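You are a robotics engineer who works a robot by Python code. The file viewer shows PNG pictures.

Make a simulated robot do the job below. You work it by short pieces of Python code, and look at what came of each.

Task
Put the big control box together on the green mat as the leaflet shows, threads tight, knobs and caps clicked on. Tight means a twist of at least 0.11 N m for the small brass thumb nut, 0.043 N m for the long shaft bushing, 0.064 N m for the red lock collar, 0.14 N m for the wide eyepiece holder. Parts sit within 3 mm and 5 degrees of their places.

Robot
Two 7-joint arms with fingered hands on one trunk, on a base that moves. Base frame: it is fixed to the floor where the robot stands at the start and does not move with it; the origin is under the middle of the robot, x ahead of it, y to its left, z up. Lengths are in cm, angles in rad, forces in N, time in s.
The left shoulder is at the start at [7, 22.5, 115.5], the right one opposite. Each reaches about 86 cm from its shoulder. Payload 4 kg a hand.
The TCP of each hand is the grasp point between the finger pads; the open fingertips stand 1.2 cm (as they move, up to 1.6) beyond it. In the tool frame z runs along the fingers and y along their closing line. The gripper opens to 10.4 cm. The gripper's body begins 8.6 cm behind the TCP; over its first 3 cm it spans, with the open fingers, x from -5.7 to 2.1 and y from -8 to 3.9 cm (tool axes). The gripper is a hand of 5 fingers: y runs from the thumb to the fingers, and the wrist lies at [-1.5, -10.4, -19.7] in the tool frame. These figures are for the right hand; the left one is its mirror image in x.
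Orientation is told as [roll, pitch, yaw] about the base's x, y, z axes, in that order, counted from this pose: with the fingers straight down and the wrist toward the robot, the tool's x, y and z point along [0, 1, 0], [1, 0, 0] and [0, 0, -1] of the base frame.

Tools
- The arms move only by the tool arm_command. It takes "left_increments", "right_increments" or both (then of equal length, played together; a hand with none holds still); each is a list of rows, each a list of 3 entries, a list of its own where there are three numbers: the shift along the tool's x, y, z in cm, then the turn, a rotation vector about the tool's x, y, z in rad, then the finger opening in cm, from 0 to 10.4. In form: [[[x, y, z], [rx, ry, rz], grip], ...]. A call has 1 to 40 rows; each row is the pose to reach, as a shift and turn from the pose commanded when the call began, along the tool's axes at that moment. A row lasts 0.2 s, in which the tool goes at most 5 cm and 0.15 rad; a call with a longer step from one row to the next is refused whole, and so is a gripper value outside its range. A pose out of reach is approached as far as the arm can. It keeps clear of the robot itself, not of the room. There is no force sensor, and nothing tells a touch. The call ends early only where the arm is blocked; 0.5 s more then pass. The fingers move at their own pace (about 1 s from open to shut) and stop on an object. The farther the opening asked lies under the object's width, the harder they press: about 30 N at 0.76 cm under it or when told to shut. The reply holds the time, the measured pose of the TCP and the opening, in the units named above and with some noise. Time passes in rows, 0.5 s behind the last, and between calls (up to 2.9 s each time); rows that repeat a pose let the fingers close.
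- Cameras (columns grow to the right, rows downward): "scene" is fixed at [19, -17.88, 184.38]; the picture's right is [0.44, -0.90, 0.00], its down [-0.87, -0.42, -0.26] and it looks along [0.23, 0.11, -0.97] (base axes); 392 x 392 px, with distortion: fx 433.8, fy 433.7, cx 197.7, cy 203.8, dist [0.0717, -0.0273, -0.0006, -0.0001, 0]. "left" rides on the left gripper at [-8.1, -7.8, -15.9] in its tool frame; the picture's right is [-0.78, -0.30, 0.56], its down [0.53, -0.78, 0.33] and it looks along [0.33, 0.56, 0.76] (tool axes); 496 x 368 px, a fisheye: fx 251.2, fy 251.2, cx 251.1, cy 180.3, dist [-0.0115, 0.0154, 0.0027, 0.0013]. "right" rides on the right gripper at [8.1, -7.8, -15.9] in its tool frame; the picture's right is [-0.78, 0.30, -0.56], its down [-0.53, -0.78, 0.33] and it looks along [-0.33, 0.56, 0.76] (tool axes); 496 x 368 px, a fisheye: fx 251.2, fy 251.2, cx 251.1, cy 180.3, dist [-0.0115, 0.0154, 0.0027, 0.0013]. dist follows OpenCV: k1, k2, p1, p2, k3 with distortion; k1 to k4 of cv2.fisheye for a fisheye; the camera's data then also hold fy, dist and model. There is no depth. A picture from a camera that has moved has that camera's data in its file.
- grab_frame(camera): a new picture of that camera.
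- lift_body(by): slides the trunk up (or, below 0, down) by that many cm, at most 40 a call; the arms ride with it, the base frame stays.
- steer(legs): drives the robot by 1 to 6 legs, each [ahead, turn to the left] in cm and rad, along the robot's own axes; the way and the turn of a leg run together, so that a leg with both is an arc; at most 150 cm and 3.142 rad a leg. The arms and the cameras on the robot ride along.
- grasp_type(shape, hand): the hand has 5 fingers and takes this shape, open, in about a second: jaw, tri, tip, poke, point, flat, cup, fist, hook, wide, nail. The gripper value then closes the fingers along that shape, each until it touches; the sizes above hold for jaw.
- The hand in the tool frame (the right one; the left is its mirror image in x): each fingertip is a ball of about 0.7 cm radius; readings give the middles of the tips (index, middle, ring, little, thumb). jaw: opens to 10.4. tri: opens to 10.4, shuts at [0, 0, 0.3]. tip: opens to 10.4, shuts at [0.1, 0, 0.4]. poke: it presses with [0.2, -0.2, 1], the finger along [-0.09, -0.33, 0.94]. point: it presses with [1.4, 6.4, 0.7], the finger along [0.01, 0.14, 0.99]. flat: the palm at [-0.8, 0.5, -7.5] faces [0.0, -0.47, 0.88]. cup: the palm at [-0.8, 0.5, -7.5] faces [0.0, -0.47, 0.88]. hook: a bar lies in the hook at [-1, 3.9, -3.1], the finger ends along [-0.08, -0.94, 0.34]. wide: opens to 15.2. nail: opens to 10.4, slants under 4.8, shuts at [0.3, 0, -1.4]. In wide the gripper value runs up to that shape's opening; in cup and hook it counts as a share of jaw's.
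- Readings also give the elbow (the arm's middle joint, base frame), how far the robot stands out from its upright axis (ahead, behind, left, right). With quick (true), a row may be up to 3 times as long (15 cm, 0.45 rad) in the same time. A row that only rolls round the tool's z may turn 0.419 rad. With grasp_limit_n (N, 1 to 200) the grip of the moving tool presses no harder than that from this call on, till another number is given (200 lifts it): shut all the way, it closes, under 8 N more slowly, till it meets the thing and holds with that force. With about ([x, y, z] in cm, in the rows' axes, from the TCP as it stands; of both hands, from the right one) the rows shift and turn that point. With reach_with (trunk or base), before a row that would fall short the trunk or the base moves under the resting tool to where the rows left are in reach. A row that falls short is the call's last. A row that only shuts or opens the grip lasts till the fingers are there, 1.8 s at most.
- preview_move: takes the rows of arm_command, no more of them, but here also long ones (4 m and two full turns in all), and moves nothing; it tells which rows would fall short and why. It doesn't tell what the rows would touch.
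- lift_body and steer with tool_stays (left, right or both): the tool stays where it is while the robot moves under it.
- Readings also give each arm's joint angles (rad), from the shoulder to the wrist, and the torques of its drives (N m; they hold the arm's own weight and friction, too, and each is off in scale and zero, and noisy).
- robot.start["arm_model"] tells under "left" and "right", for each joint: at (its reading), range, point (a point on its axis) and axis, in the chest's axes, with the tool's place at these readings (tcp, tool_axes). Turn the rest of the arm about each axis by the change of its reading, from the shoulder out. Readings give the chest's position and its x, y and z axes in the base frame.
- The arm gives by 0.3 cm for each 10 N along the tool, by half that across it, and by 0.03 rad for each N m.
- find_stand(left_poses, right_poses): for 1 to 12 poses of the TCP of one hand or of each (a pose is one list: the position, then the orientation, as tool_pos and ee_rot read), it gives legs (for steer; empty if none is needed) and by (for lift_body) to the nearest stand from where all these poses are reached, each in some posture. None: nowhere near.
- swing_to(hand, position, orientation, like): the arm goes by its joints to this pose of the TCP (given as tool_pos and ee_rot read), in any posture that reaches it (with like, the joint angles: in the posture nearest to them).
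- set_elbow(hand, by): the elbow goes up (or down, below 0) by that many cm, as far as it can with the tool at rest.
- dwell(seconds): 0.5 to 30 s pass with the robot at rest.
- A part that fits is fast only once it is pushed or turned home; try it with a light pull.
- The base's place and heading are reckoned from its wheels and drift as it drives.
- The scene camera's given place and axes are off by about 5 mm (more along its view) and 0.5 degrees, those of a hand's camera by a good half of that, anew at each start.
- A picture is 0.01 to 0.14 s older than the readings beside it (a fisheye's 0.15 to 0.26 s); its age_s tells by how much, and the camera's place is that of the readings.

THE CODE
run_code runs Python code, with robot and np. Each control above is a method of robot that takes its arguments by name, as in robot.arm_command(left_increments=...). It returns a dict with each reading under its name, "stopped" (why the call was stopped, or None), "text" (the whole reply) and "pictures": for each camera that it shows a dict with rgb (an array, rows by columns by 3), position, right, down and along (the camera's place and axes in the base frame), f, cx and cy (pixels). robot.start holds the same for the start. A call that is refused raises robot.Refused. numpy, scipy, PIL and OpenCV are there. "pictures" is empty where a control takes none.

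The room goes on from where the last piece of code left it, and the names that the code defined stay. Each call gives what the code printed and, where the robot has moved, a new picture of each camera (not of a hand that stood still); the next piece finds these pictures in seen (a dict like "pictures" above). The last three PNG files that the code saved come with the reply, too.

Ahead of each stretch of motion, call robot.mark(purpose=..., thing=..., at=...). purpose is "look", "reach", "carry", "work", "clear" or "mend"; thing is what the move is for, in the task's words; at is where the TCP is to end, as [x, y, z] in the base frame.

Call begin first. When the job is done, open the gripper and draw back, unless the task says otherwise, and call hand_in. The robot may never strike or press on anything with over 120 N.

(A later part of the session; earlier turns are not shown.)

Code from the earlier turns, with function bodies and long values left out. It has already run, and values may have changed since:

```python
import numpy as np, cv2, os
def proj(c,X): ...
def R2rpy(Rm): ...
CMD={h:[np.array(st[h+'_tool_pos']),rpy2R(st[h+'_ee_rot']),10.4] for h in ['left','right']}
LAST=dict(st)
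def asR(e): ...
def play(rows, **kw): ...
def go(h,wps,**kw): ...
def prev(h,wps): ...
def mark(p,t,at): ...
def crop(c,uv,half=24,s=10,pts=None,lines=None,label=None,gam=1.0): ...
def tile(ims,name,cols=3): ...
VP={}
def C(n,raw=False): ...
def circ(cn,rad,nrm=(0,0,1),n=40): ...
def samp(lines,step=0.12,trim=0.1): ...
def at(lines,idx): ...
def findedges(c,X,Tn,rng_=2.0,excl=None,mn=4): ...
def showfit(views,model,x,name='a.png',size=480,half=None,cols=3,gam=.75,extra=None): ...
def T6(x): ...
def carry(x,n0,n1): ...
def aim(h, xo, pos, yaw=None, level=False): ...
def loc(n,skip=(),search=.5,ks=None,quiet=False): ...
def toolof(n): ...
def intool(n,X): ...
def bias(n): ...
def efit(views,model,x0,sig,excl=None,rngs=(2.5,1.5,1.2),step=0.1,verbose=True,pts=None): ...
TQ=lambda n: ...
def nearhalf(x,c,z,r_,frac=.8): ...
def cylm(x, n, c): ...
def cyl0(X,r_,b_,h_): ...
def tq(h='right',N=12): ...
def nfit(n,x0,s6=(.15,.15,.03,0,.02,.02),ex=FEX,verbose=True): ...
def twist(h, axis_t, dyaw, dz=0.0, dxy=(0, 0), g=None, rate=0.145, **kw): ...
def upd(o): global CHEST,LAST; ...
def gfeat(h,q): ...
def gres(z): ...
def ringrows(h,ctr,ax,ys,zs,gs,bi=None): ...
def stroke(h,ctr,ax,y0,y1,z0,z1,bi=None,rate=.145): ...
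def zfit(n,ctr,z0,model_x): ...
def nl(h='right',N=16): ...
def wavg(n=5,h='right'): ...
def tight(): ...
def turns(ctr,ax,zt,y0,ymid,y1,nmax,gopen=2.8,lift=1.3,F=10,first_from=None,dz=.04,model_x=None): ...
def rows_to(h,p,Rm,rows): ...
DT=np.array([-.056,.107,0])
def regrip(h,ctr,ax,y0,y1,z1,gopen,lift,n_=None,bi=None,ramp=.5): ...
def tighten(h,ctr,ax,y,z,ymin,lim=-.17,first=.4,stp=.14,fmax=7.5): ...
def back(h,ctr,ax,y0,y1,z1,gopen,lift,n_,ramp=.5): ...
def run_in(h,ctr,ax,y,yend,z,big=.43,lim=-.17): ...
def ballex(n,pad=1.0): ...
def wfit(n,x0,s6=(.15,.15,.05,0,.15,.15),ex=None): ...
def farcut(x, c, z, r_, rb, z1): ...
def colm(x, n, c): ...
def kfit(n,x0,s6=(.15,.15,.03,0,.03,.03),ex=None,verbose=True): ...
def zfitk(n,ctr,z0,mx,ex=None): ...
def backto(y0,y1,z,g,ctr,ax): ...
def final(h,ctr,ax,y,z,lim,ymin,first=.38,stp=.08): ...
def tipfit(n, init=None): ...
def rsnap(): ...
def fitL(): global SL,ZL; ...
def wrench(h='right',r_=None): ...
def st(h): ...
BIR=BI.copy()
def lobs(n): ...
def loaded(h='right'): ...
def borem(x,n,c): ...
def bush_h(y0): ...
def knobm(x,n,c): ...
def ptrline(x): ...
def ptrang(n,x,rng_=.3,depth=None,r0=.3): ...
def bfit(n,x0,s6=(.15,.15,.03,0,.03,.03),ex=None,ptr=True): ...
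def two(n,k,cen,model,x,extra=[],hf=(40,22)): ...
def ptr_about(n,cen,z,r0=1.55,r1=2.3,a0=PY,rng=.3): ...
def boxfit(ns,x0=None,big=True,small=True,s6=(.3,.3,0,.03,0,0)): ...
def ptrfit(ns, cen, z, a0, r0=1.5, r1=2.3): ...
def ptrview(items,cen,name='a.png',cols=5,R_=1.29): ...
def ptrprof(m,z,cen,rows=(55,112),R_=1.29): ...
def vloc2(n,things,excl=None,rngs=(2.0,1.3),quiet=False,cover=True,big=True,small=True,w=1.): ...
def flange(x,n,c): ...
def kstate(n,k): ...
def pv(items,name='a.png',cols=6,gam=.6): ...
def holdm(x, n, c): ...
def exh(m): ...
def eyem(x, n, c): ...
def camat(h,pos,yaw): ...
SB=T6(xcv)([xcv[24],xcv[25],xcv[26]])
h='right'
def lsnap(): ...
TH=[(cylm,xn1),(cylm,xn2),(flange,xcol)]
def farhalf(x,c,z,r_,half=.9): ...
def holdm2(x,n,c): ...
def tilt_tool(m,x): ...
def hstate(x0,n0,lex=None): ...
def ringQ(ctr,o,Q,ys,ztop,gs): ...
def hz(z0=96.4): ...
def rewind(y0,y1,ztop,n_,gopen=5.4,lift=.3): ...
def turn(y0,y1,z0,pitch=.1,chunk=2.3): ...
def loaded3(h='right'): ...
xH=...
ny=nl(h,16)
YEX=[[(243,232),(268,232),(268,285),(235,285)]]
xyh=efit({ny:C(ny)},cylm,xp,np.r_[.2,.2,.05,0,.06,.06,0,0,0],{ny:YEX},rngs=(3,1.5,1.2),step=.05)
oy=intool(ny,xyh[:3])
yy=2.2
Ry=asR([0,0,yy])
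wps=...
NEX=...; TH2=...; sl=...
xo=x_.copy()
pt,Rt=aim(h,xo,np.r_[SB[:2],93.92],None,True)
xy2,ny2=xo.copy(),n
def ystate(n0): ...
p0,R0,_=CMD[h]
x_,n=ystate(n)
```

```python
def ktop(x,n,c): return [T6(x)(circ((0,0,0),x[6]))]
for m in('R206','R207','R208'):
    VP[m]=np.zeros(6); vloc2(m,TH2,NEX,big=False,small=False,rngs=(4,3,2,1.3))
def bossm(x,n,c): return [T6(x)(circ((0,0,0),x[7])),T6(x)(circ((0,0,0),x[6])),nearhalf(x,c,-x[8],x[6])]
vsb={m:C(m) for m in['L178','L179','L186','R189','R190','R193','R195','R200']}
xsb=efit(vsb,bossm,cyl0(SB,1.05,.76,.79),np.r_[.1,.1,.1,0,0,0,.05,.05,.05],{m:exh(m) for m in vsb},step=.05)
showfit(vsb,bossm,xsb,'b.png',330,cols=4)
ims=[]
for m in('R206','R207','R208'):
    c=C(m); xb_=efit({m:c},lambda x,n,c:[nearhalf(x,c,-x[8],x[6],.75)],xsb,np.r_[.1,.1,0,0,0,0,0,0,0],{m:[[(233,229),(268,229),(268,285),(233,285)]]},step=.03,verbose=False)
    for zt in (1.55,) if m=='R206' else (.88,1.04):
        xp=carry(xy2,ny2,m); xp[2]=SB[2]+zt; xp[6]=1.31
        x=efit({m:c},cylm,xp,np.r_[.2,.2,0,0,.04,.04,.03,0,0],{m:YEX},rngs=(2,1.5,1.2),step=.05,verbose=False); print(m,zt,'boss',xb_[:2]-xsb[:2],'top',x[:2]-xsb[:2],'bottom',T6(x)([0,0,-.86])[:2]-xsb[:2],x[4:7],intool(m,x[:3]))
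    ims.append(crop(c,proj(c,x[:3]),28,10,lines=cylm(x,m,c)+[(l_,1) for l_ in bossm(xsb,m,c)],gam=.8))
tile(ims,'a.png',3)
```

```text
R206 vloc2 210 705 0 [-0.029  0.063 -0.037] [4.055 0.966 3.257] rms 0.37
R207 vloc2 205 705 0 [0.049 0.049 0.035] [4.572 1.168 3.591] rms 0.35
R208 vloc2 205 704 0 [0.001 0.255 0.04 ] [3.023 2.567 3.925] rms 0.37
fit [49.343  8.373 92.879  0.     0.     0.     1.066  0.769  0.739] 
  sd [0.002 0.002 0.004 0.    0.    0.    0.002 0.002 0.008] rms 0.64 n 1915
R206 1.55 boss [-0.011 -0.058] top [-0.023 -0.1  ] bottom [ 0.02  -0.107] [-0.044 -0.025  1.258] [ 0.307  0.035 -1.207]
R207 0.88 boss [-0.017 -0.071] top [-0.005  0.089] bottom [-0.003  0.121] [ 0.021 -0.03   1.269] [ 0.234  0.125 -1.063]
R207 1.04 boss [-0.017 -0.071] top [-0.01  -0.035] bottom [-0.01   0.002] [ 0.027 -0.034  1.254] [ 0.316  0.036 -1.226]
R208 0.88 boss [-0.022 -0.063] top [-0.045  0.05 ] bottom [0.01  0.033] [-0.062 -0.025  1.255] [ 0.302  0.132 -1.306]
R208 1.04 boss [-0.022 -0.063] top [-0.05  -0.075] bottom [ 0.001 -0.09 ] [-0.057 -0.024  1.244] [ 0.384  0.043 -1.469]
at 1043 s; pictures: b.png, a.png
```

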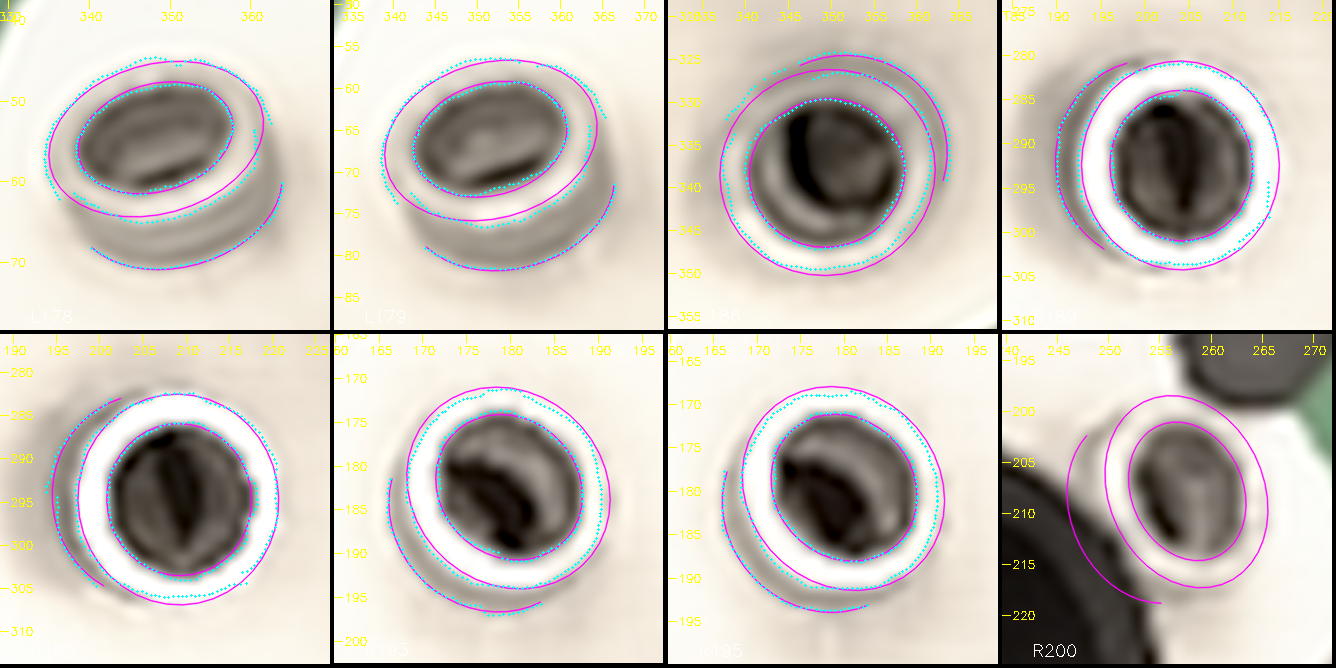

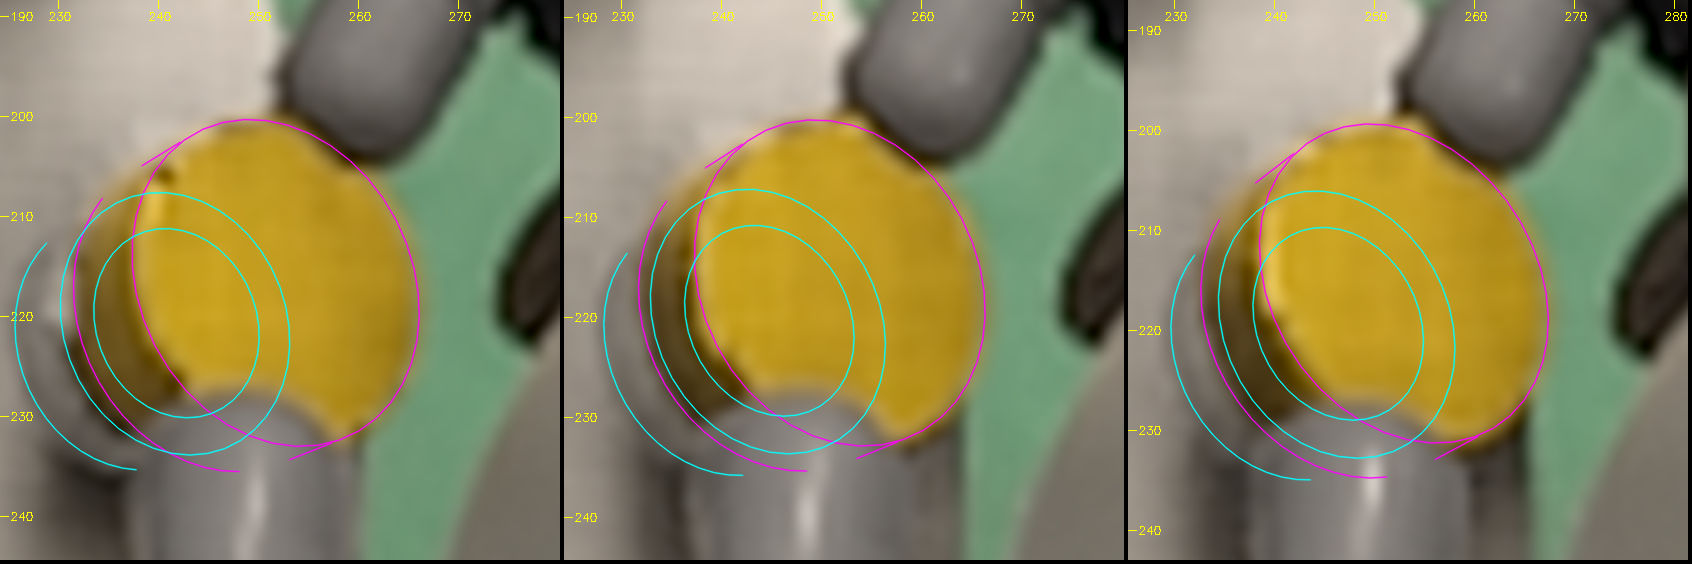

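```python
p0,R0,_=CMD[h]
mark('mend','yellow cap',p0+[.05,-.13,-.2])
go(h,[(p0+[.01,-.03,.17],R0,None),(p0+[.04,-.1,.17],R0,None),(p0+[.06,-.14,.15],R0,None),(p0+[.06,-.14,-.1],R0,None,.1)]); st(h); wavg(2,h)
def ystate(n0,zs=None):
    m=nl(h,16); VP[m]=np.zeros(6); vloc2(m,TH2,NEX,big=False,small=False,rngs=(4,3,2,1.3)); print('bias',bias(m)); st(h)
    c=C(m); xp=carry(xy2,ny2,m); print('carried',xp[:3]-xsb[:3],xp[4:6]); xp[6]=1.26
    x=efit({m:c},cylm,xp,np.r_[.2,.2,.01,0,.05,.05,0,0,0],{m:YEX},rngs=(3,2,1.5,1.2),step=.05,verbose=False); print('top',x[:3]-xsb[:3],'bottom',T6(x)([0,0,-.86])-xsb[:3],x[4:6],intool(m,x[:3]))
    tile([crop(c,proj(c,x[:3]),36,8,gam=.8),crop(c,proj(c,x[:3]),36,8,lines=cylm(x,m,c)+[(l_,1) for l_ in bossm(xsb,m,c)],gam=.8)],'a.png',2); return x,m
x_,n=ystate(n)
```

```text
right t 1044.7 pos [49.28  8.61 92.23] rpy [0.031, -0.055, 2.196] gap 2.07 | err [-0.087 -0.006  0.028] [ 1  1 -3] q [ 1.59   0.12  -1.763  1.148  2.365 -1.216 -1.356] chest [ -0.03  -0.02 115.92] 
t 1044.7 yaw 2.20 cmd [49.37  8.62 92.2 ] err [-0.09 -0.01  0.03] Ftool [-0.5 -0.7  1.3] Mz 0.016 tq7 -0.06 gap 2.07 tips [ 0.29  1.72 -1.44  0.19 -1.86 -1.44]
W [ 0.255 -0.171 -0.891 -0.001 -0.003  0.024] sd [0.001 0.041 0.016 0.004 0.    0.017]
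R209 vloc2 203 687 0 [ 0.091  0.099 -0.147] [3.781 1.829 3.669] rms 0.32
bias [-0.234  0.188 -0.002]
t 1046.2 yaw 2.20 cmd [49.37  8.62 92.2 ] err [-0.09 -0.01  0.04] Ftool [-0.1 -0.4  1. ] Mz -0.032 tq7 -0.01 gap 2.07 tips [ 0.29  1.72 -1.44  0.19 -1.86 -1.44]
carried [ 0.075 -0.116  0.558] [0.004 0.   ]
top [ 0.055 -0.132  0.562] bottom [ 0.038 -0.093 -0.297] [ 0.044 -0.024] [ 0.312  0.039 -1.228]
at 1046 s; pictures: scene, a.png
```

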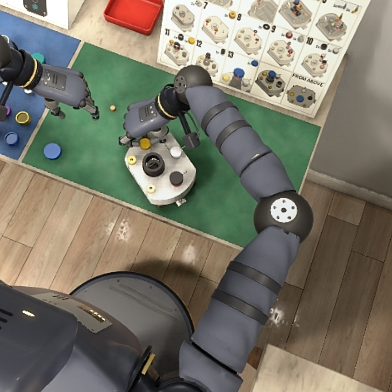

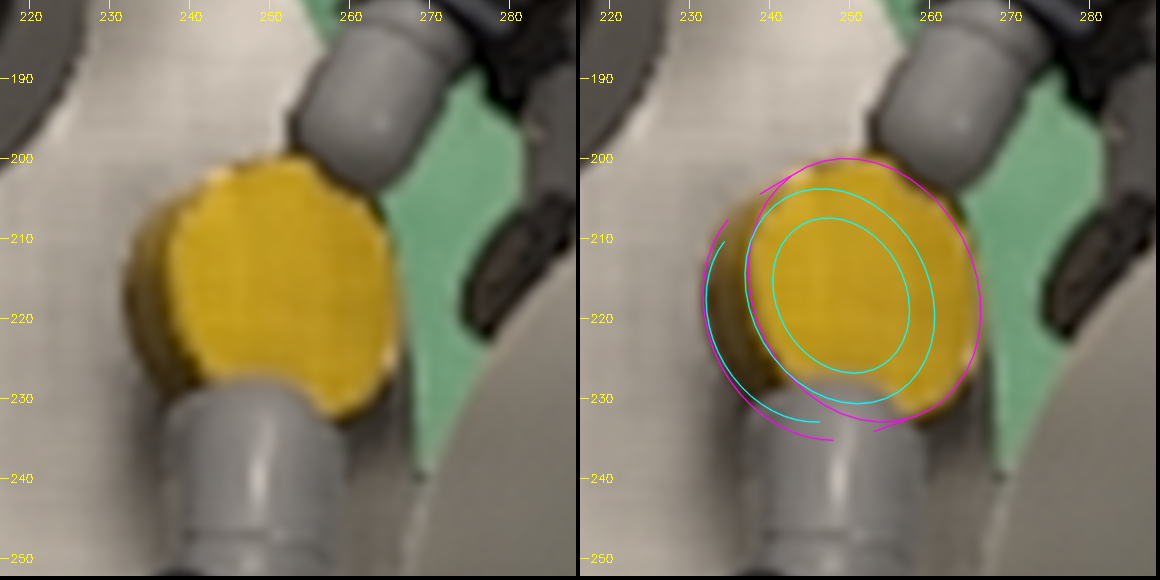

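```python
p0,R0,_=CMD[h]
mark('work','yellow cap',p0+[0,0,-.9])
go(h,[(p0+[-.02,.02,-.6],R0,None,.13)],grasp_limit_n=9); st(h); wavg(2,h)
x_,n=ystate(n)
```

```text
right t 1047.3 pos [49.33  8.57 92.02] rpy [0.028, -0.051, 2.195] gap 2.05 | err [-0.017 -0.066  0.418] [-1 -4 -4] q [ 1.583  0.12  -1.761  1.147  2.36  -1.213 -1.36 ] chest [ -0.09  -0.01 115.93] 
t 1047.3 yaw 2.20 cmd [49.35  8.64 91.6 ] err [-0.02 -0.07  0.42] Ftool [-0.6 -1.3  6.3] Mz 0.022 tq7 -0.14 gap 2.05 tips [ 0.29  1.72 -1.44  0.19 -1.86 -1.44]
W [ 0.767 -0.776 -5.844  0.016  0.01  -0.019] sd [0.054 0.038 0.272 0.003 0.007 0.006]
R210 vloc2 203 678 0 [0.051 0.218 0.051] [3.224 0.751 3.094] rms 0.35
bias [-0.228  0.206 -0.271]
t 1048.8 yaw 2.20 cmd [49.35  8.64 91.6 ] err [-0.02 -0.07  0.42] Ftool [-0.2 -1.3  5.8] Mz -0.035 tq7 -0.07 gap 2.05 tips [ 0.29  1.72 -1.44  0.19 -1.86 -1.44]
carried [ 0.048 -0.116  0.225] [ 0.003 -0.001]
top [ 0.016 -0.064  0.226] bottom [ 0.024 -0.028 -0.634] [ 0.019 -0.038] [ 0.281  0.1   -1.221]
at 1049 s; pictures: scene, right, a.png
```

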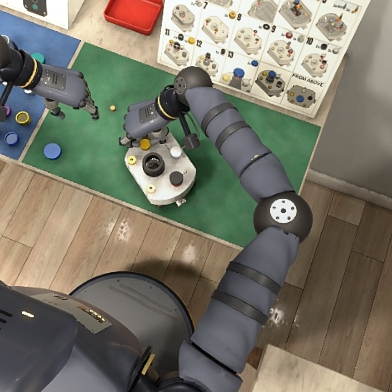

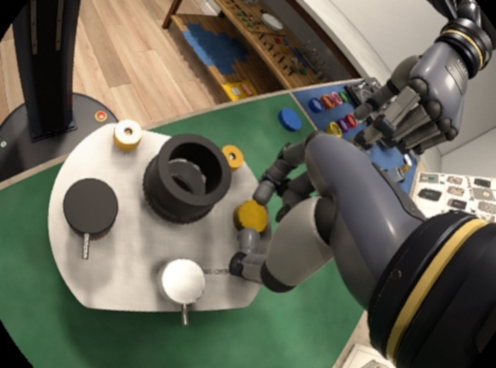

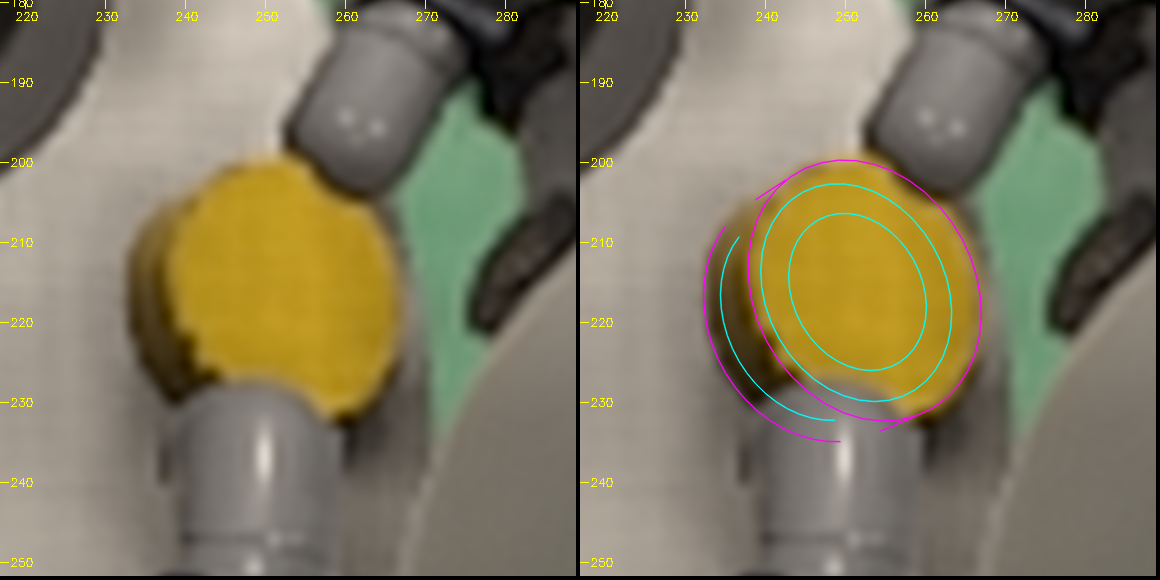

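```python
p0,R0,_=CMD[h]
go(h,[(p0+[-.02,.02,-.33],R0,None,.17)],grasp_limit_n=11); st(h)
go(h,[(np.r_[p0[0]-.02,p0[1]+.02,92.0],R0,None,.25)]); st(h); W=wavg(2,h)
dz=np.clip((2.6-W[2])/18,0,.25); print(dz)
if dz>.04:
    go(h,[(CMD[h][0]+[0,0,dz],R0,None)]); st(h); W=wavg(2,h)
x_,n=ystate(n)
```

```text
right t 1049.7 pos [49.25  8.5  91.84] rpy [0.025, -0.054, 2.195] gap 1.9 | err [-0.077 -0.156  0.568] [ 3 -4 -4] q [ 1.58   0.122 -1.761  1.152  2.356 -1.21  -1.358] chest [ -0.16  -0.13 116.06] 
t 1049.7 yaw 2.20 cmd [49.33  8.66 91.27] err [-0.08 -0.16  0.57] Ftool [-1.3  0.4 10.2] Mz -0.026 tq7 -0.13 gap 1.9 tips [ 0.42  1.54 -1.53  0.32 -1.62 -1.55]
right t 1050.8 pos [49.24  8.54 92.1 ] rpy [0.027, -0.054, 2.197] gap 0.99 | err [-0.087 -0.116  0.1  ] [ 2 -3 -2] q [ 1.585  0.122 -1.768  1.152  2.365 -1.208 -1.36 ] chest [ -0.12   0.11 116.28] 
t 1050.8 yaw 2.20 cmd [49.33  8.66 92.  ] err [-0.09 -0.12  0.1 ] Ftool [-0.6  1.3  4.4] Mz -0.019 tq7 -0.04 gap 0.99 tips [ 0.42  0.68 -1.75  0.25 -1.03 -1.69]
W [-0.97   2.057 -6.028  0.004  0.007 -0.001] sd [0.07  0.141 0.081 0.004 0.005 0.025]
0.25
right t 1052.4 pos [49.21  8.49 92.36] rpy [0.029, -0.054, 2.197] gap 0.5 | err [-0.117 -0.166  0.11 ] [ 1 -1 -2] q [ 1.588  0.122 -1.765  1.154  2.365 -1.211 -1.356] chest [ -0.09   0.1  116.28] 
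t 1052.4 yaw 2.20 cmd [49.33  8.66 92.25] err [-0.12 -0.17  0.11] Ftool [-0.3  1.4  2.1] Mz -0.056 tq7 0.01 gap 0.5 tips [ 0.56  0.68 -1.44  0.28 -1.13 -1.55]
W [-0.734  2.176 -1.944 -0.016 -0.006 -0.009] sd [0.022 0.098 0.165 0.003 0.001 0.006]
R211 vloc2 203 682 0 [0.052 0.121 0.021] [4.125 3.239 4.454] rms 0.33
bias [-0.211  0.32  -0.086]
t 1053.9 yaw 2.20 cmd [49.33  8.66 92.25] err [-0.12 -0.17  0.12] Ftool [-0.9  2.   2.1] Mz -0.025 tq7 -0.03 gap 0.49 tips [ 0.53  0.61 -1.49  0.28 -1.13 -1.55]
carried [ 0.013 -0.21   0.689] [ 0.005 -0.   ]
top [-0.101 -0.235  0.688] bottom [-0.022 -0.093 -0.157] [ 0.031 -0.188] [ 0.392  0.086 -1.217]
at 1054 s; pictures: scene, right, a.png
```

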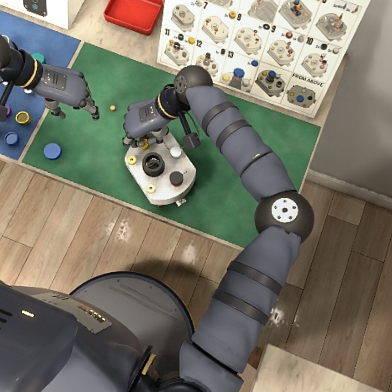

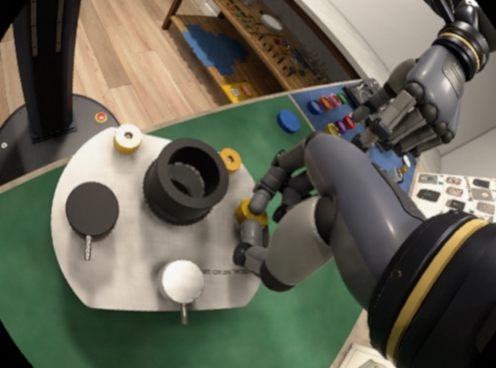

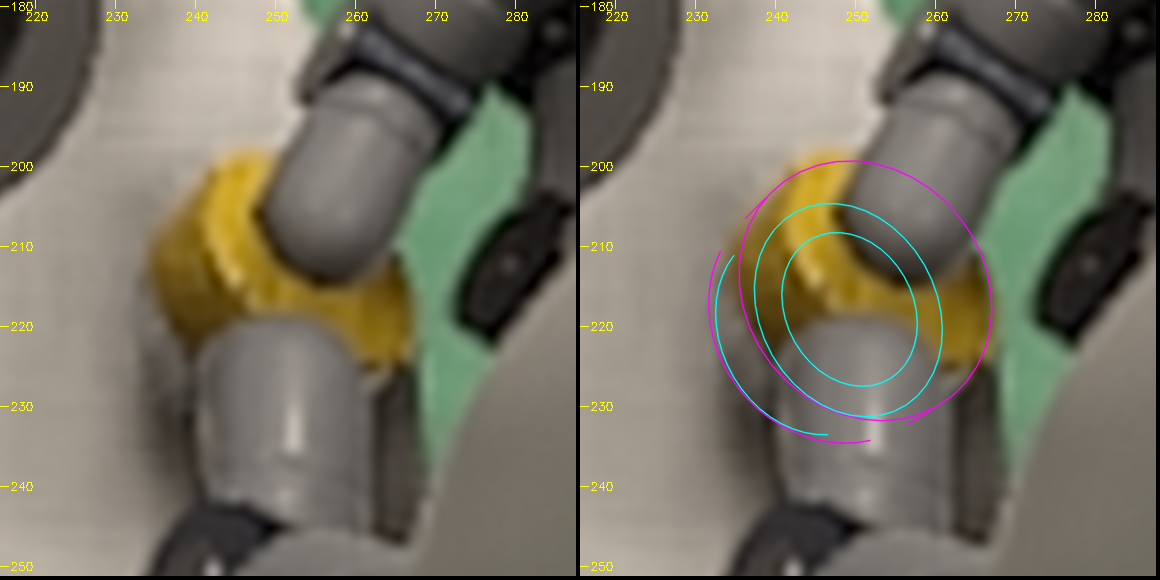

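```python
c=C(n); YEX2=[[(239,222),(244,218),(254,217),(262,223),(263,285),(238,285)],[(247,206),(252,190),(275,190),(266,210),(259,216),(251,214)]]
res_=[]
for tl in (.3,.5,.7):
  for dy in (0,.3):
    for zt in (.5,.8):
        ty=toolof(n)[:3,1]
        xp=np.r_[xsb[:3]+[0,0,zt]+dy*ty,2.2,0,tl,1.29,0,.88]
        x=efit({n:c},cylm,xp,np.r_[.3,.3,.2,0,.2,.2,0,0,0],{n:YEX2},rngs=(4,2,1.2),step=.04,verbose=False)
        L=cylm(x,n,c); X,Tn=at(L,samp(L,.04)); e,nn,ok,gm=findedges(c,X,Tn,1.2,YEX2); r_=np.abs(((proj(c,X)-e)*nn).sum(1))
        res_.append((-(ok&(r_<.5)).sum(),x)); print(tl,dy,zt,x[:3]-xsb[:3],x[4:6],intool(n,x[:3]),(ok&(r_<.5)).sum())
res_.sort(key=lambda a:a[0])
k=lsnap(); loc(k)
tile([crop(c,proj(c,x[:3]),28,10,lines=cylm(x,n,c)+[(l_,1) for l_ in bossm(xsb,n,c)],gam=.7) for _,x in res_[:2]]+[crop(c,proj(c,res_[0][1][:3]),28,10,gam=.6),crop(C(k),proj(C(k),SB),28,10,gam=.7,lines=[(l_,1) for l_ in bossm(xsb,k,C(k))])],'a.png',2)
```

```text
0.3 0 0.5 [-0.152  0.395  0.411] [0.044 0.282] [ 0.058  0.61  -0.918] 135
0.3 0 0.8 [-0.164  0.356  0.461] [0.032 0.313] [ 0.091  0.588 -0.968] 134
0.3 0.3 0.5 [-0.169  0.421  0.38 ] [0.031 0.303] [ 0.055  0.639 -0.885] 137
0.3 0.3 0.8 [-0.189  0.382  0.432] [0.006 0.35 ] [ 0.096  0.622 -0.937] 136
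0.5 0 0.5 [-0.159  0.389  0.419] [0.035 0.298] [ 0.066  0.61  -0.926] 136
0.5 0 0.8 [-0.162  0.336  0.485] [0.036 0.309] [ 0.102  0.572 -0.993] 130
0.5 0.3 0.5 [-0.174  0.424  0.378] [0.018 0.325] [ 0.057  0.645 -0.883] 138
0.5 0.3 0.8 [-0.196  0.398  0.415] [-0.004  0.361] [ 0.091  0.638 -0.919] 139
0.7 0 0.5 [-0.166  0.404  0.397] [0.024 0.322] [ 0.063  0.625 -0.903] 134
0.7 0 0.8 [-0.154  0.286  0.54 ] [0.041 0.311] [ 0.126  0.531 -1.05 ] 123
0.7 0.3 0.5 [-0.192  0.444  0.352] [-0.002  0.357] [ 0.059  0.67  -0.855] 139
0.7 0.3 0.8 [-0.208  0.094  1.046] [0.051 0.684] [ 0.297  0.436 -1.558] 65
L211l feats 13 view corr [-0.011  0.008 -0.032] [ 0.933 -2.631  0.633] rms 0.18
at 1054 s; pictures: a.png
```

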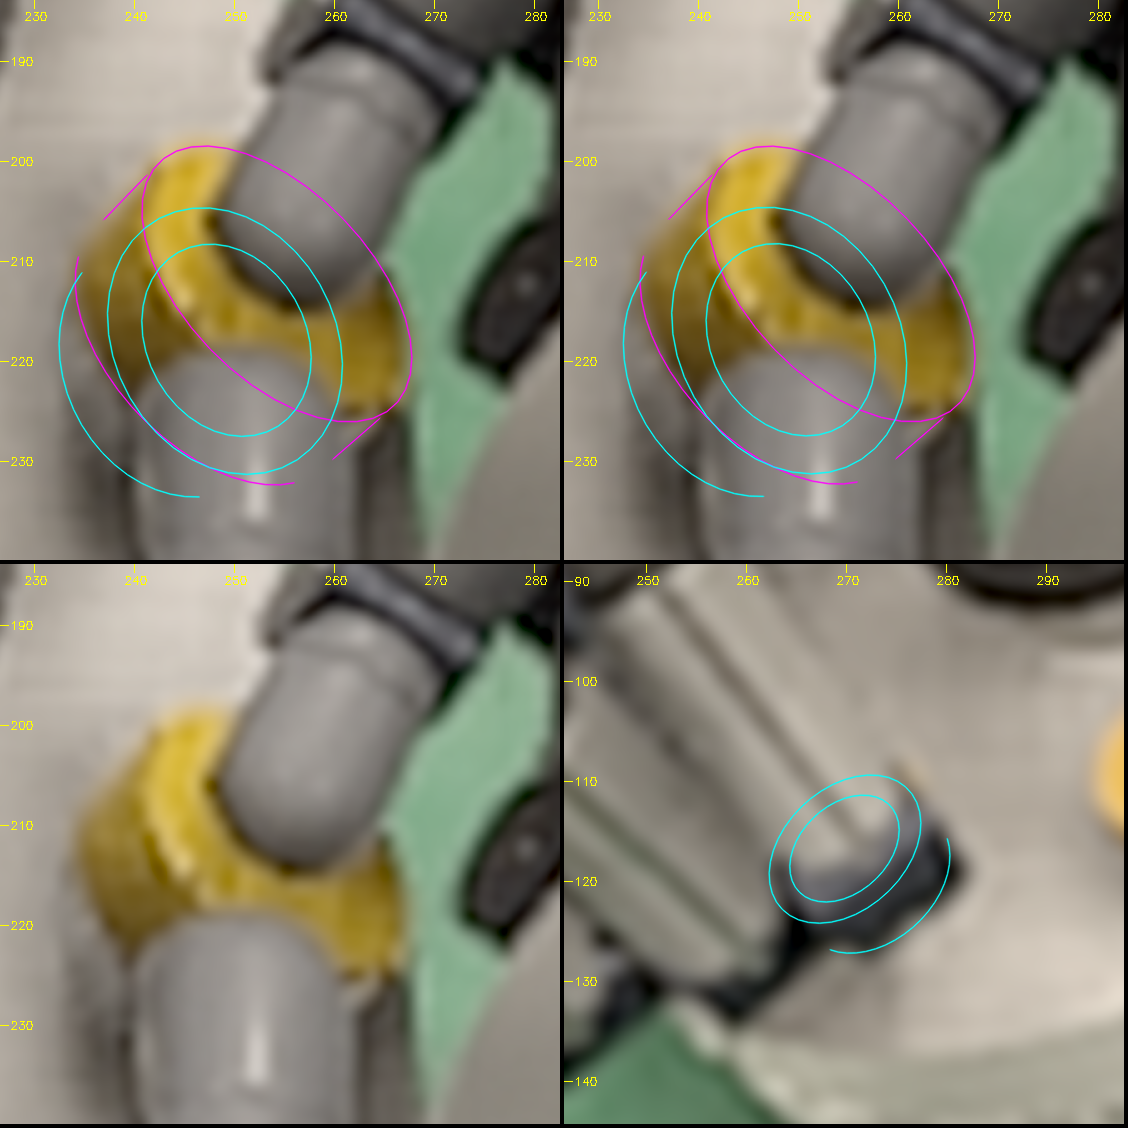

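```python
p0,R0,_=CMD[h]; ty=np.array([np.cos(2.2),np.sin(2.2),0]); tx=np.array([-np.sin(2.2),np.cos(2.2),0])
mark('mend','yellow cap',p0-.85*ty)
CMD[h][2]=.9
play({h:[(p0-.25*ty+[0,0,.05],R0,.9),(p0-.5*ty+[0,0,.05],R0,.9)]},grasp_limit_n=4); st(h)
n=nl(h,16); VP[n]=np.zeros(6); vloc2(n,TH2,NEX,big=False,small=False,rngs=(4,3,2,1.3)); st(h)
c=C(n); xt=res_[0][1]
tile([crop(c,proj(c,xt[:3]),32,9,gam=.7),crop(c,proj(c,xt[:3]),32,9,lines=cylm(xt,n,c)+[(l_,1) for l_ in bossm(xsb,n,c)],gam=.7)],'a.png',2)
```

```text
t 1054.7 yaw 2.20 cmd [49.62  8.25 92.3 ] err [-0.13 -0.13  0.17] Ftool [-2.  -0.7  0.7] Mz -0.014 tq7 -0.1 gap 0.92 tips [ 0.42  1.02 -1.49  0.28 -1.13 -1.55]
R212 vloc2 197 676 0 [-0.004  0.104  0.03 ] [4.282 1.367 5.272] rms 0.32
t 1055.3 yaw 2.20 cmd [49.62  8.25 92.3 ] err [-0.09 -0.25  0.09] Ftool [-2.3  0.3  1.9] Mz -0.020 tq7 -0.1 gap 0.96 tips [ 0.29  1.08 -1.37  0.2  -1.38 -1.48]
at 1055 s; pictures: scene, right, a.png
```

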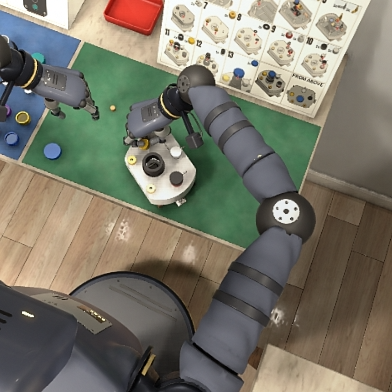

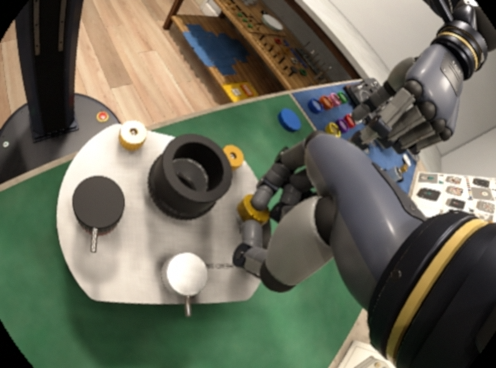

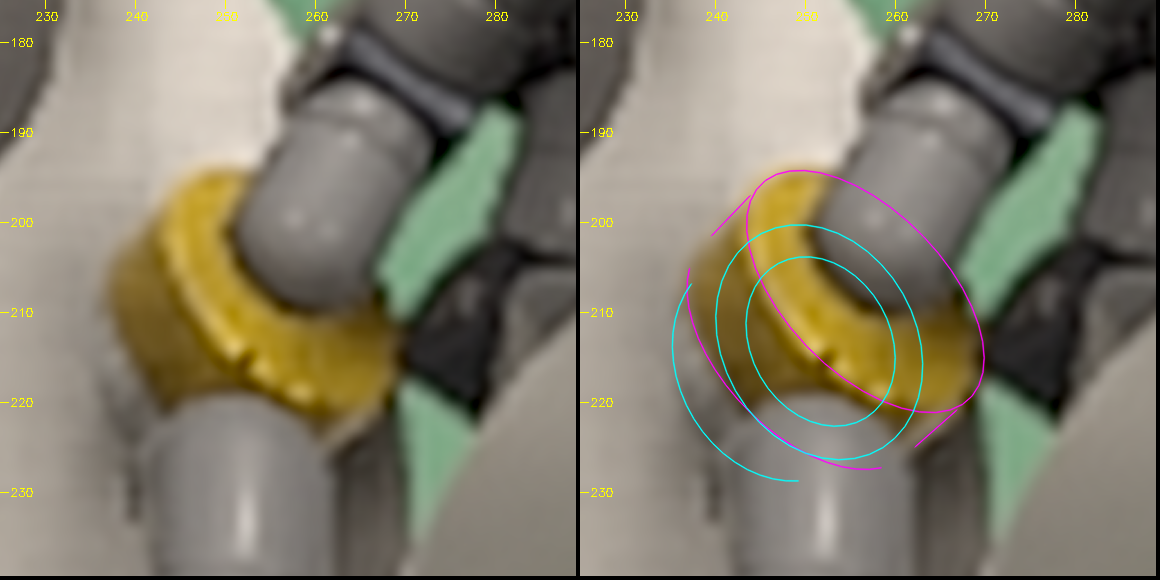

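```python
p0,R0,g0=CMD[h]
go(h,[(p0-.5*ty+.15*tx+[0,0,-.15],R0,None,.12)]); st(h)
n=nl(h,16); VP[n]=np.zeros(6); vloc2(n,TH2,NEX,big=False,small=False,rngs=(4,3,2,1.3)); st(h)
c=C(n); xl=np.r_[xsb[:3]+[0,0,.22],0,0,0,1.29,0,.86]
tile([crop(c,proj(c,xt[:3]),32,9,gam=.7),crop(c,proj(c,xt[:3]),32,9,lines=cylm(xt,n,c)+[(l_,1) for l_ in cylm(xl,n,c)],gam=.7)],'a.png',2)
```

```text
right t 1056.6 pos [49.71  7.88 92.55] rpy [0.028, -0.058, 2.198] gap 1.08 | err [-0.084  0.121  0.4  ] [ 5  0 -1] q [ 1.587  0.136 -1.758  1.147  2.363 -1.23  -1.37 ] chest [ -0.07  -0.03 116.13] 
t 1056.6 yaw 2.20 cmd [49.79  7.76 92.15] err [-0.08  0.12  0.4 ] Ftool [-2.1 -2.2  7.7] Mz -0.006 tq7 -0.2 gap 1.08 tips [ 0.27  1.26 -1.27  0.2  -1.38 -1.48]
R213 vloc2 196 675 0 [-0.069  0.199  0.001] [2.322 0.381 4.15 ] rms 0.32
t 1057.1 yaw 2.20 cmd [49.79  7.76 92.15] err [-0.08  0.11  0.4 ] Ftool [-2.  -2.   7.7] Mz -0.038 tq7 -0.16 gap 1.1 tips [ 0.27  1.26 -1.27  0.2  -1.38 -1.48]
at 1057 s; pictures: scene, a.png
```

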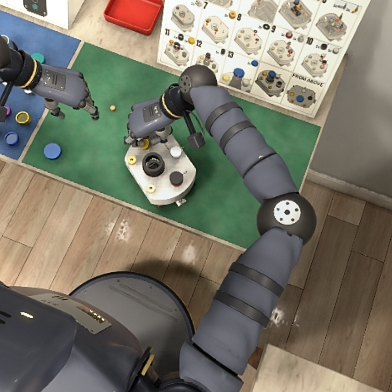

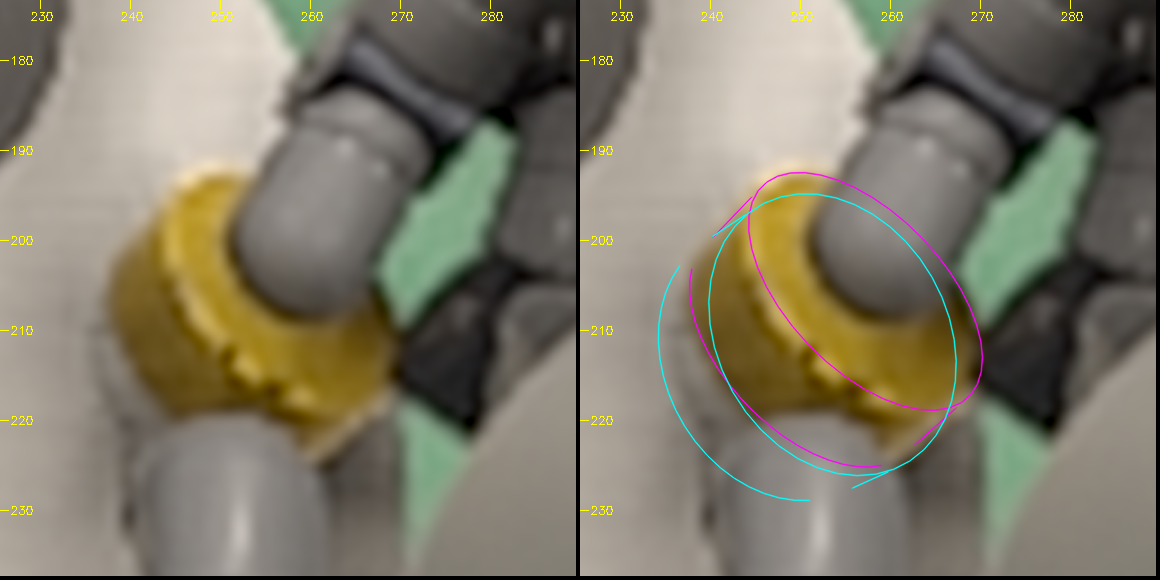

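```python
YEX3=[[(239,222),(244,218),(254,217),(262,223),(263,285),(238,285)],[(250,200),(254,185),(275,185),(268,204),(262,210),(254,208)]]
xt2=efit({n:c},cylm,xt,np.r_[.15,.15,.05,0,.1,.1,0,0,0],{n:YEX3},rngs=(3,2,1.2),step=.04)
print('cap top rel boss (tx,ty,z)',[(xt2[:3]-xsb[:3])@v for v in (tx,ty,np.array([0,0,1.]))],xt2[4:6])
M=toolof(n); tips=np.array(LAST['right_fingertips'])
for i in (0,4):
    q=(M@np.r_[tips[i]+[0,0,.25],1])[:3]-xsb[:3]; print(i,np.round([q@tx,q@ty,q[2]],2), proj(c,q+xsb[:3]))
ti=(M@np.r_[tips[0]+[0,0,.25],1])[:3]
tile([crop(c,proj(c,xt[:3]),32,9,lines=cylm(xt2,n,c)+[(circ(ti,.7,ti-c['position']),1)],gam=.7)],'a.png',2)
```

```text
fit [49.181  8.716 93.312  2.2   -0.03   0.306  1.29   0.     0.88 ] 
  sd [0.005 0.03  0.037 0.    0.007 0.007 0.    0.    0.   ] rms 0.49 n 186
cap top rel boss (tx,ty,z) [np.float64(-0.07111807865135647), np.float64(0.3726005096539329), np.float64(0.43322047018902765)] [-0.03   0.306]
0 [0.26 0.27 0.73] [255.889 203.648]
4 [ 0.2  -2.38  0.78] [247.788 233.807]
at 1057 s; pictures: a.png
```

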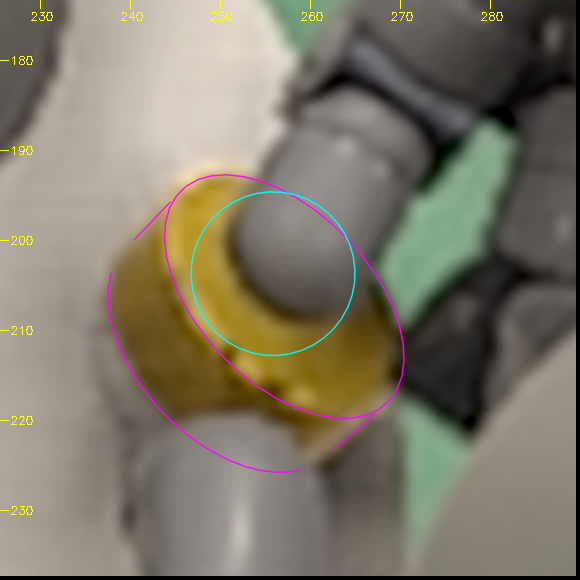

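```python
p0,R0,g0=CMD[h]
p1=p0-.5*ty-.1*tx; p1[2]=92.9
p2=p1-.4*ty; p2[2]=92.35
go(h,[(np.r_[(p0-.1*ty)[:2],92.75],R0,None,.3),(p1,R0,None,.3),(p2,R0,None,.12)]); st(h)
n=nl(h,16); VP[n]=np.zeros(6); vloc2(n,TH2,NEX,big=False,small=False,rngs=(4,3,2,1.3)); st(h)
c=C(n)
tile([crop(c,proj(c,xt[:3]),32,9,gam=.7),crop(c,proj(c,xt[:3]),32,9,lines=cylm(xt2,n,c)+[(l_,1) for l_ in cylm(xl,n,c)],gam=.7)],'a.png',2)
```

```text
right t 1059.5 pos [50.33  7.05 92.49] rpy [0.027, -0.052, 2.198] gap 1.1 | err [-0.074 -0.04   0.14 ] [ 1 -4 -1] q [ 1.58   0.145 -1.749  1.129  2.358 -1.25  -1.384] chest [ -0.03  -0.   116.18] 
t 1059.5 yaw 2.20 cmd [50.4   7.09 92.35] err [-0.07 -0.04  0.14] Ftool [ 0.4 -3.1  2.5] Mz -0.012 tq7 -0.06 gap 1.1 tips [ 0.28  1.17 -1.41  0.2  -1.38 -1.48]
R214 vloc2 178 696 0 [ 0.045  0.171 -0.004] [1.109 1.883 5.614] rms 0.32
t 1060.0 yaw 2.20 cmd [50.4   7.09 92.35] err [-0.06 -0.06  0.14] Ftool [ 0.3 -2.9  2.6] Mz -0.038 tq7 -0.04 gap 1.11 tips [ 0.21  1.23 -1.39  0.2  -1.38 -1.48]
at 1060 s; pictures: scene, right, a.png
```

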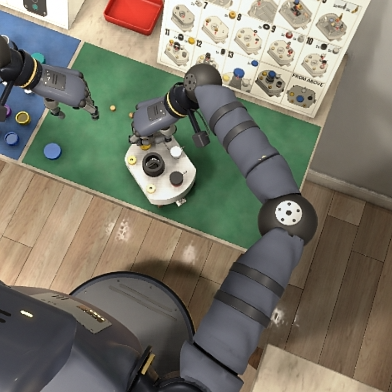

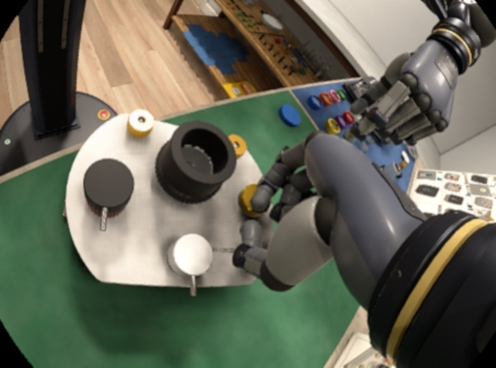

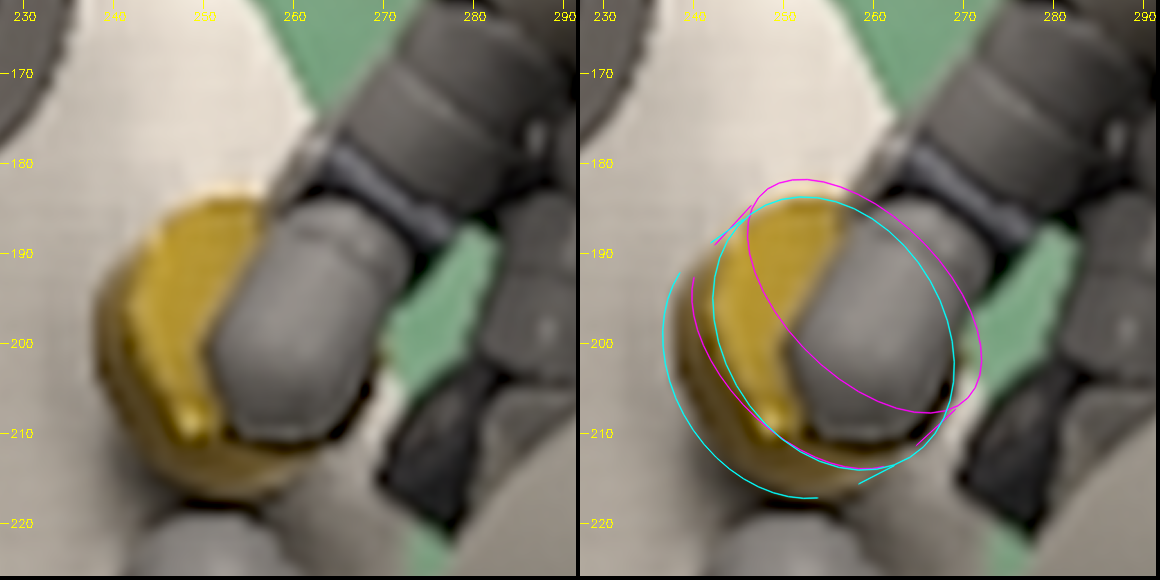

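```python
p0,R0,g0=CMD[h]; Ry=asR([0,0,2.2])
pc=np.array([49.39,8.67,0])
mark('work','yellow cap',pc+[0,0,91.85])
go(h,[(p0+.15*ty+[0,0,.5],R0,None,.3),(pc+[0,0,92.95],Ry,0.,.6),(None,None,0.),(pc+[0,0,92.5],Ry,0.,.25),(pc+[0,0,91.82],Ry,0.,.17)],grasp_limit_n=8); st(h)
n=nl(h,16); VP[n]=np.zeros(6); vloc2(n,TH2,NEX,big=False,small=False,rngs=(4,3,2,1.3)); st(h)
c=C(n)
tile([crop(c,proj(c,xt[:3]),32,9,gam=.7),crop(c,proj(c,xt[:3]),32,9,lines=[(l_,1) for l_ in cylm(xl,n,c)],gam=.7)],'a.png',2)
```

```text
right t 1062.6 pos [49.38  8.79 92.79] rpy [-0.007, -0.006, 2.194] gap 0.4 | err [-0.01  0.12  0.97] [ 9 -2 -6] q [ 1.616  0.126 -1.777  1.196  2.327 -1.171 -1.326] chest [ -0.08  -0.03 116.31] 
t 1062.6 yaw 2.20 cmd [49.39  8.67 91.82] err [-0.01  0.12  0.97] Ftool [ 1.1  0.5 18.2] Mz 0.117 tq7 -0.22 gap 0.4 tips [ 0.58  0.61 -1.53  0.28 -0.75 -1.75]
R215 vloc2 210 700 0 [ 0.009  0.113 -0.102] [4.259 2.653 4.848] rms 0.36
t 1063.1 yaw 2.20 cmd [49.39  8.67 91.82] err [-0.01  0.13  0.96] Ftool [ 1.8  0.1 17.5] Mz 0.072 tq7 -0.17 gap 0.44 tips [ 0.58  0.61 -1.53  0.28 -0.75 -1.75]
at 1063 s; pictures: scene, right, a.png
```

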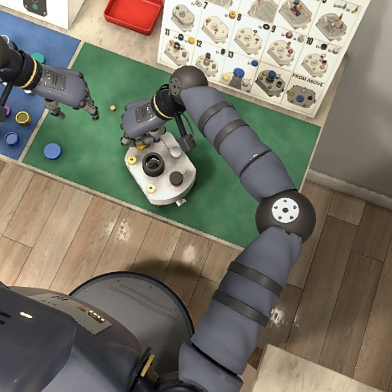

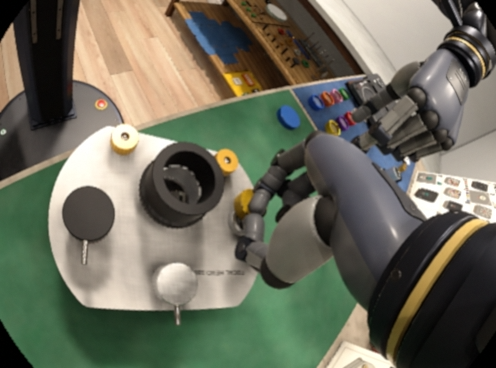

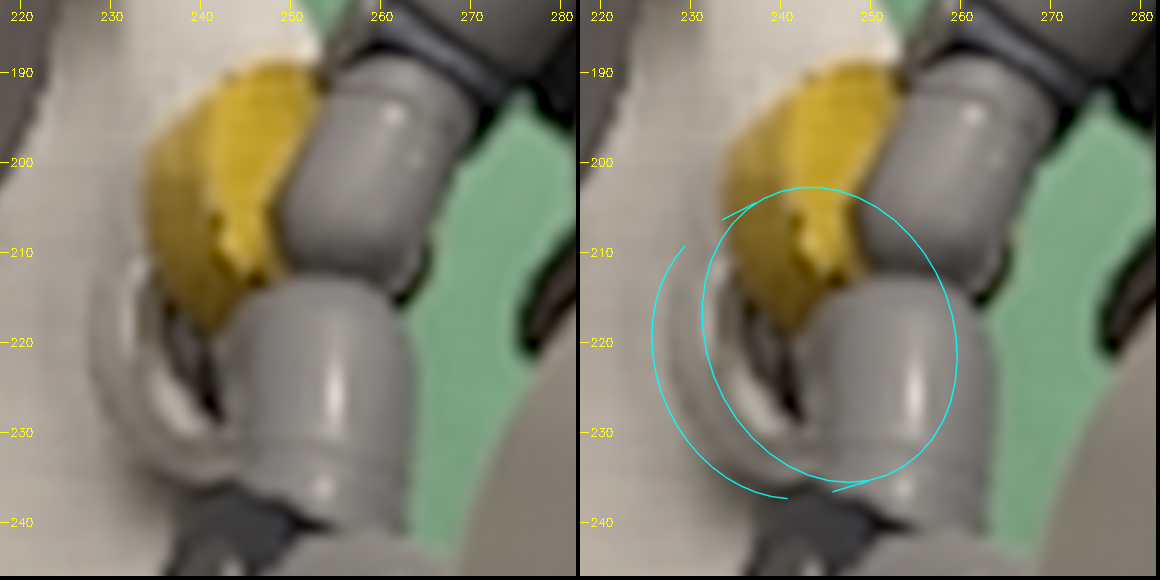

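```python
p0,R0,g0=CMD[h]
mark('mend','yellow cap',np.r_[p0[:2],94.6])
go(h,[(np.r_[p0[:2],93.1],R0,0.,.3),(np.r_[p0[:2],94.0],R0,0.,.5),(np.r_[(p0+ty)[:2],94.6],R0,3.8,.4)],grasp_limit_n=2); st(h)
n=nl(h,16); VP[n]=np.zeros(6); vloc2(n,TH2,[[(240,190),(255,165),(300,150),(300,300),(222,295),(228,235)]],big=False,small=False,rngs=(4,3,2,1.3)); st(h)
c=C(n); k=lsnap(); loc(k)
tile([crop(c,proj(c,xt[:3]),32,9,gam=.7),crop(c,proj(c,xt[:3]),32,9,lines=[(l_,1) for l_ in bossm(xsb,n,c)],gam=.7),crop(C(k),proj(C(k),SB),32,9,gam=.7,lines=[(l_,1) for l_ in bossm(xsb,k,C(k))])],'a.png',3)
```

```text
right t 1065.6 pos [48.8   9.36 94.64] rpy [-0.002, -0.002, 2.2] gap 4.08 | err [-0.001 -0.118  0.04 ] [3 0 0] q [ 1.658  0.117 -1.775  1.22   2.346 -1.176 -1.292] chest [  0.08   0.01 116.14] 
t 1065.6 yaw 2.20 cmd [48.8   9.48 94.6 ] err [-0.   -0.12  0.04] Ftool [-0.2  0.   0.6] Mz 0.028 tq7 -0.05 gap 4.08 tips [ 0.01  2.87 -1.53  0.09 -2.61 -1.5 ]
R216 vloc2 239 705 0 [0.017 0.191 0.001] [2.761 4.567 3.328] rms 0.38
t 1066.3 yaw 2.20 cmd [48.8   9.48 94.6 ] err [ 0.03 -0.13  0.01] Ftool [0.  0.2 0.3] Mz 0.083 tq7 -0.07 gap 3.85 tips [ 0.08  2.74 -1.39  0.15 -2.74 -1.46]
L216l feats 12 view corr [-0.013  0.007 -0.018] [ 0.253 -1.873  0.135] rms 0.14
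at 1066 s; pictures: scene, right, a.png
```

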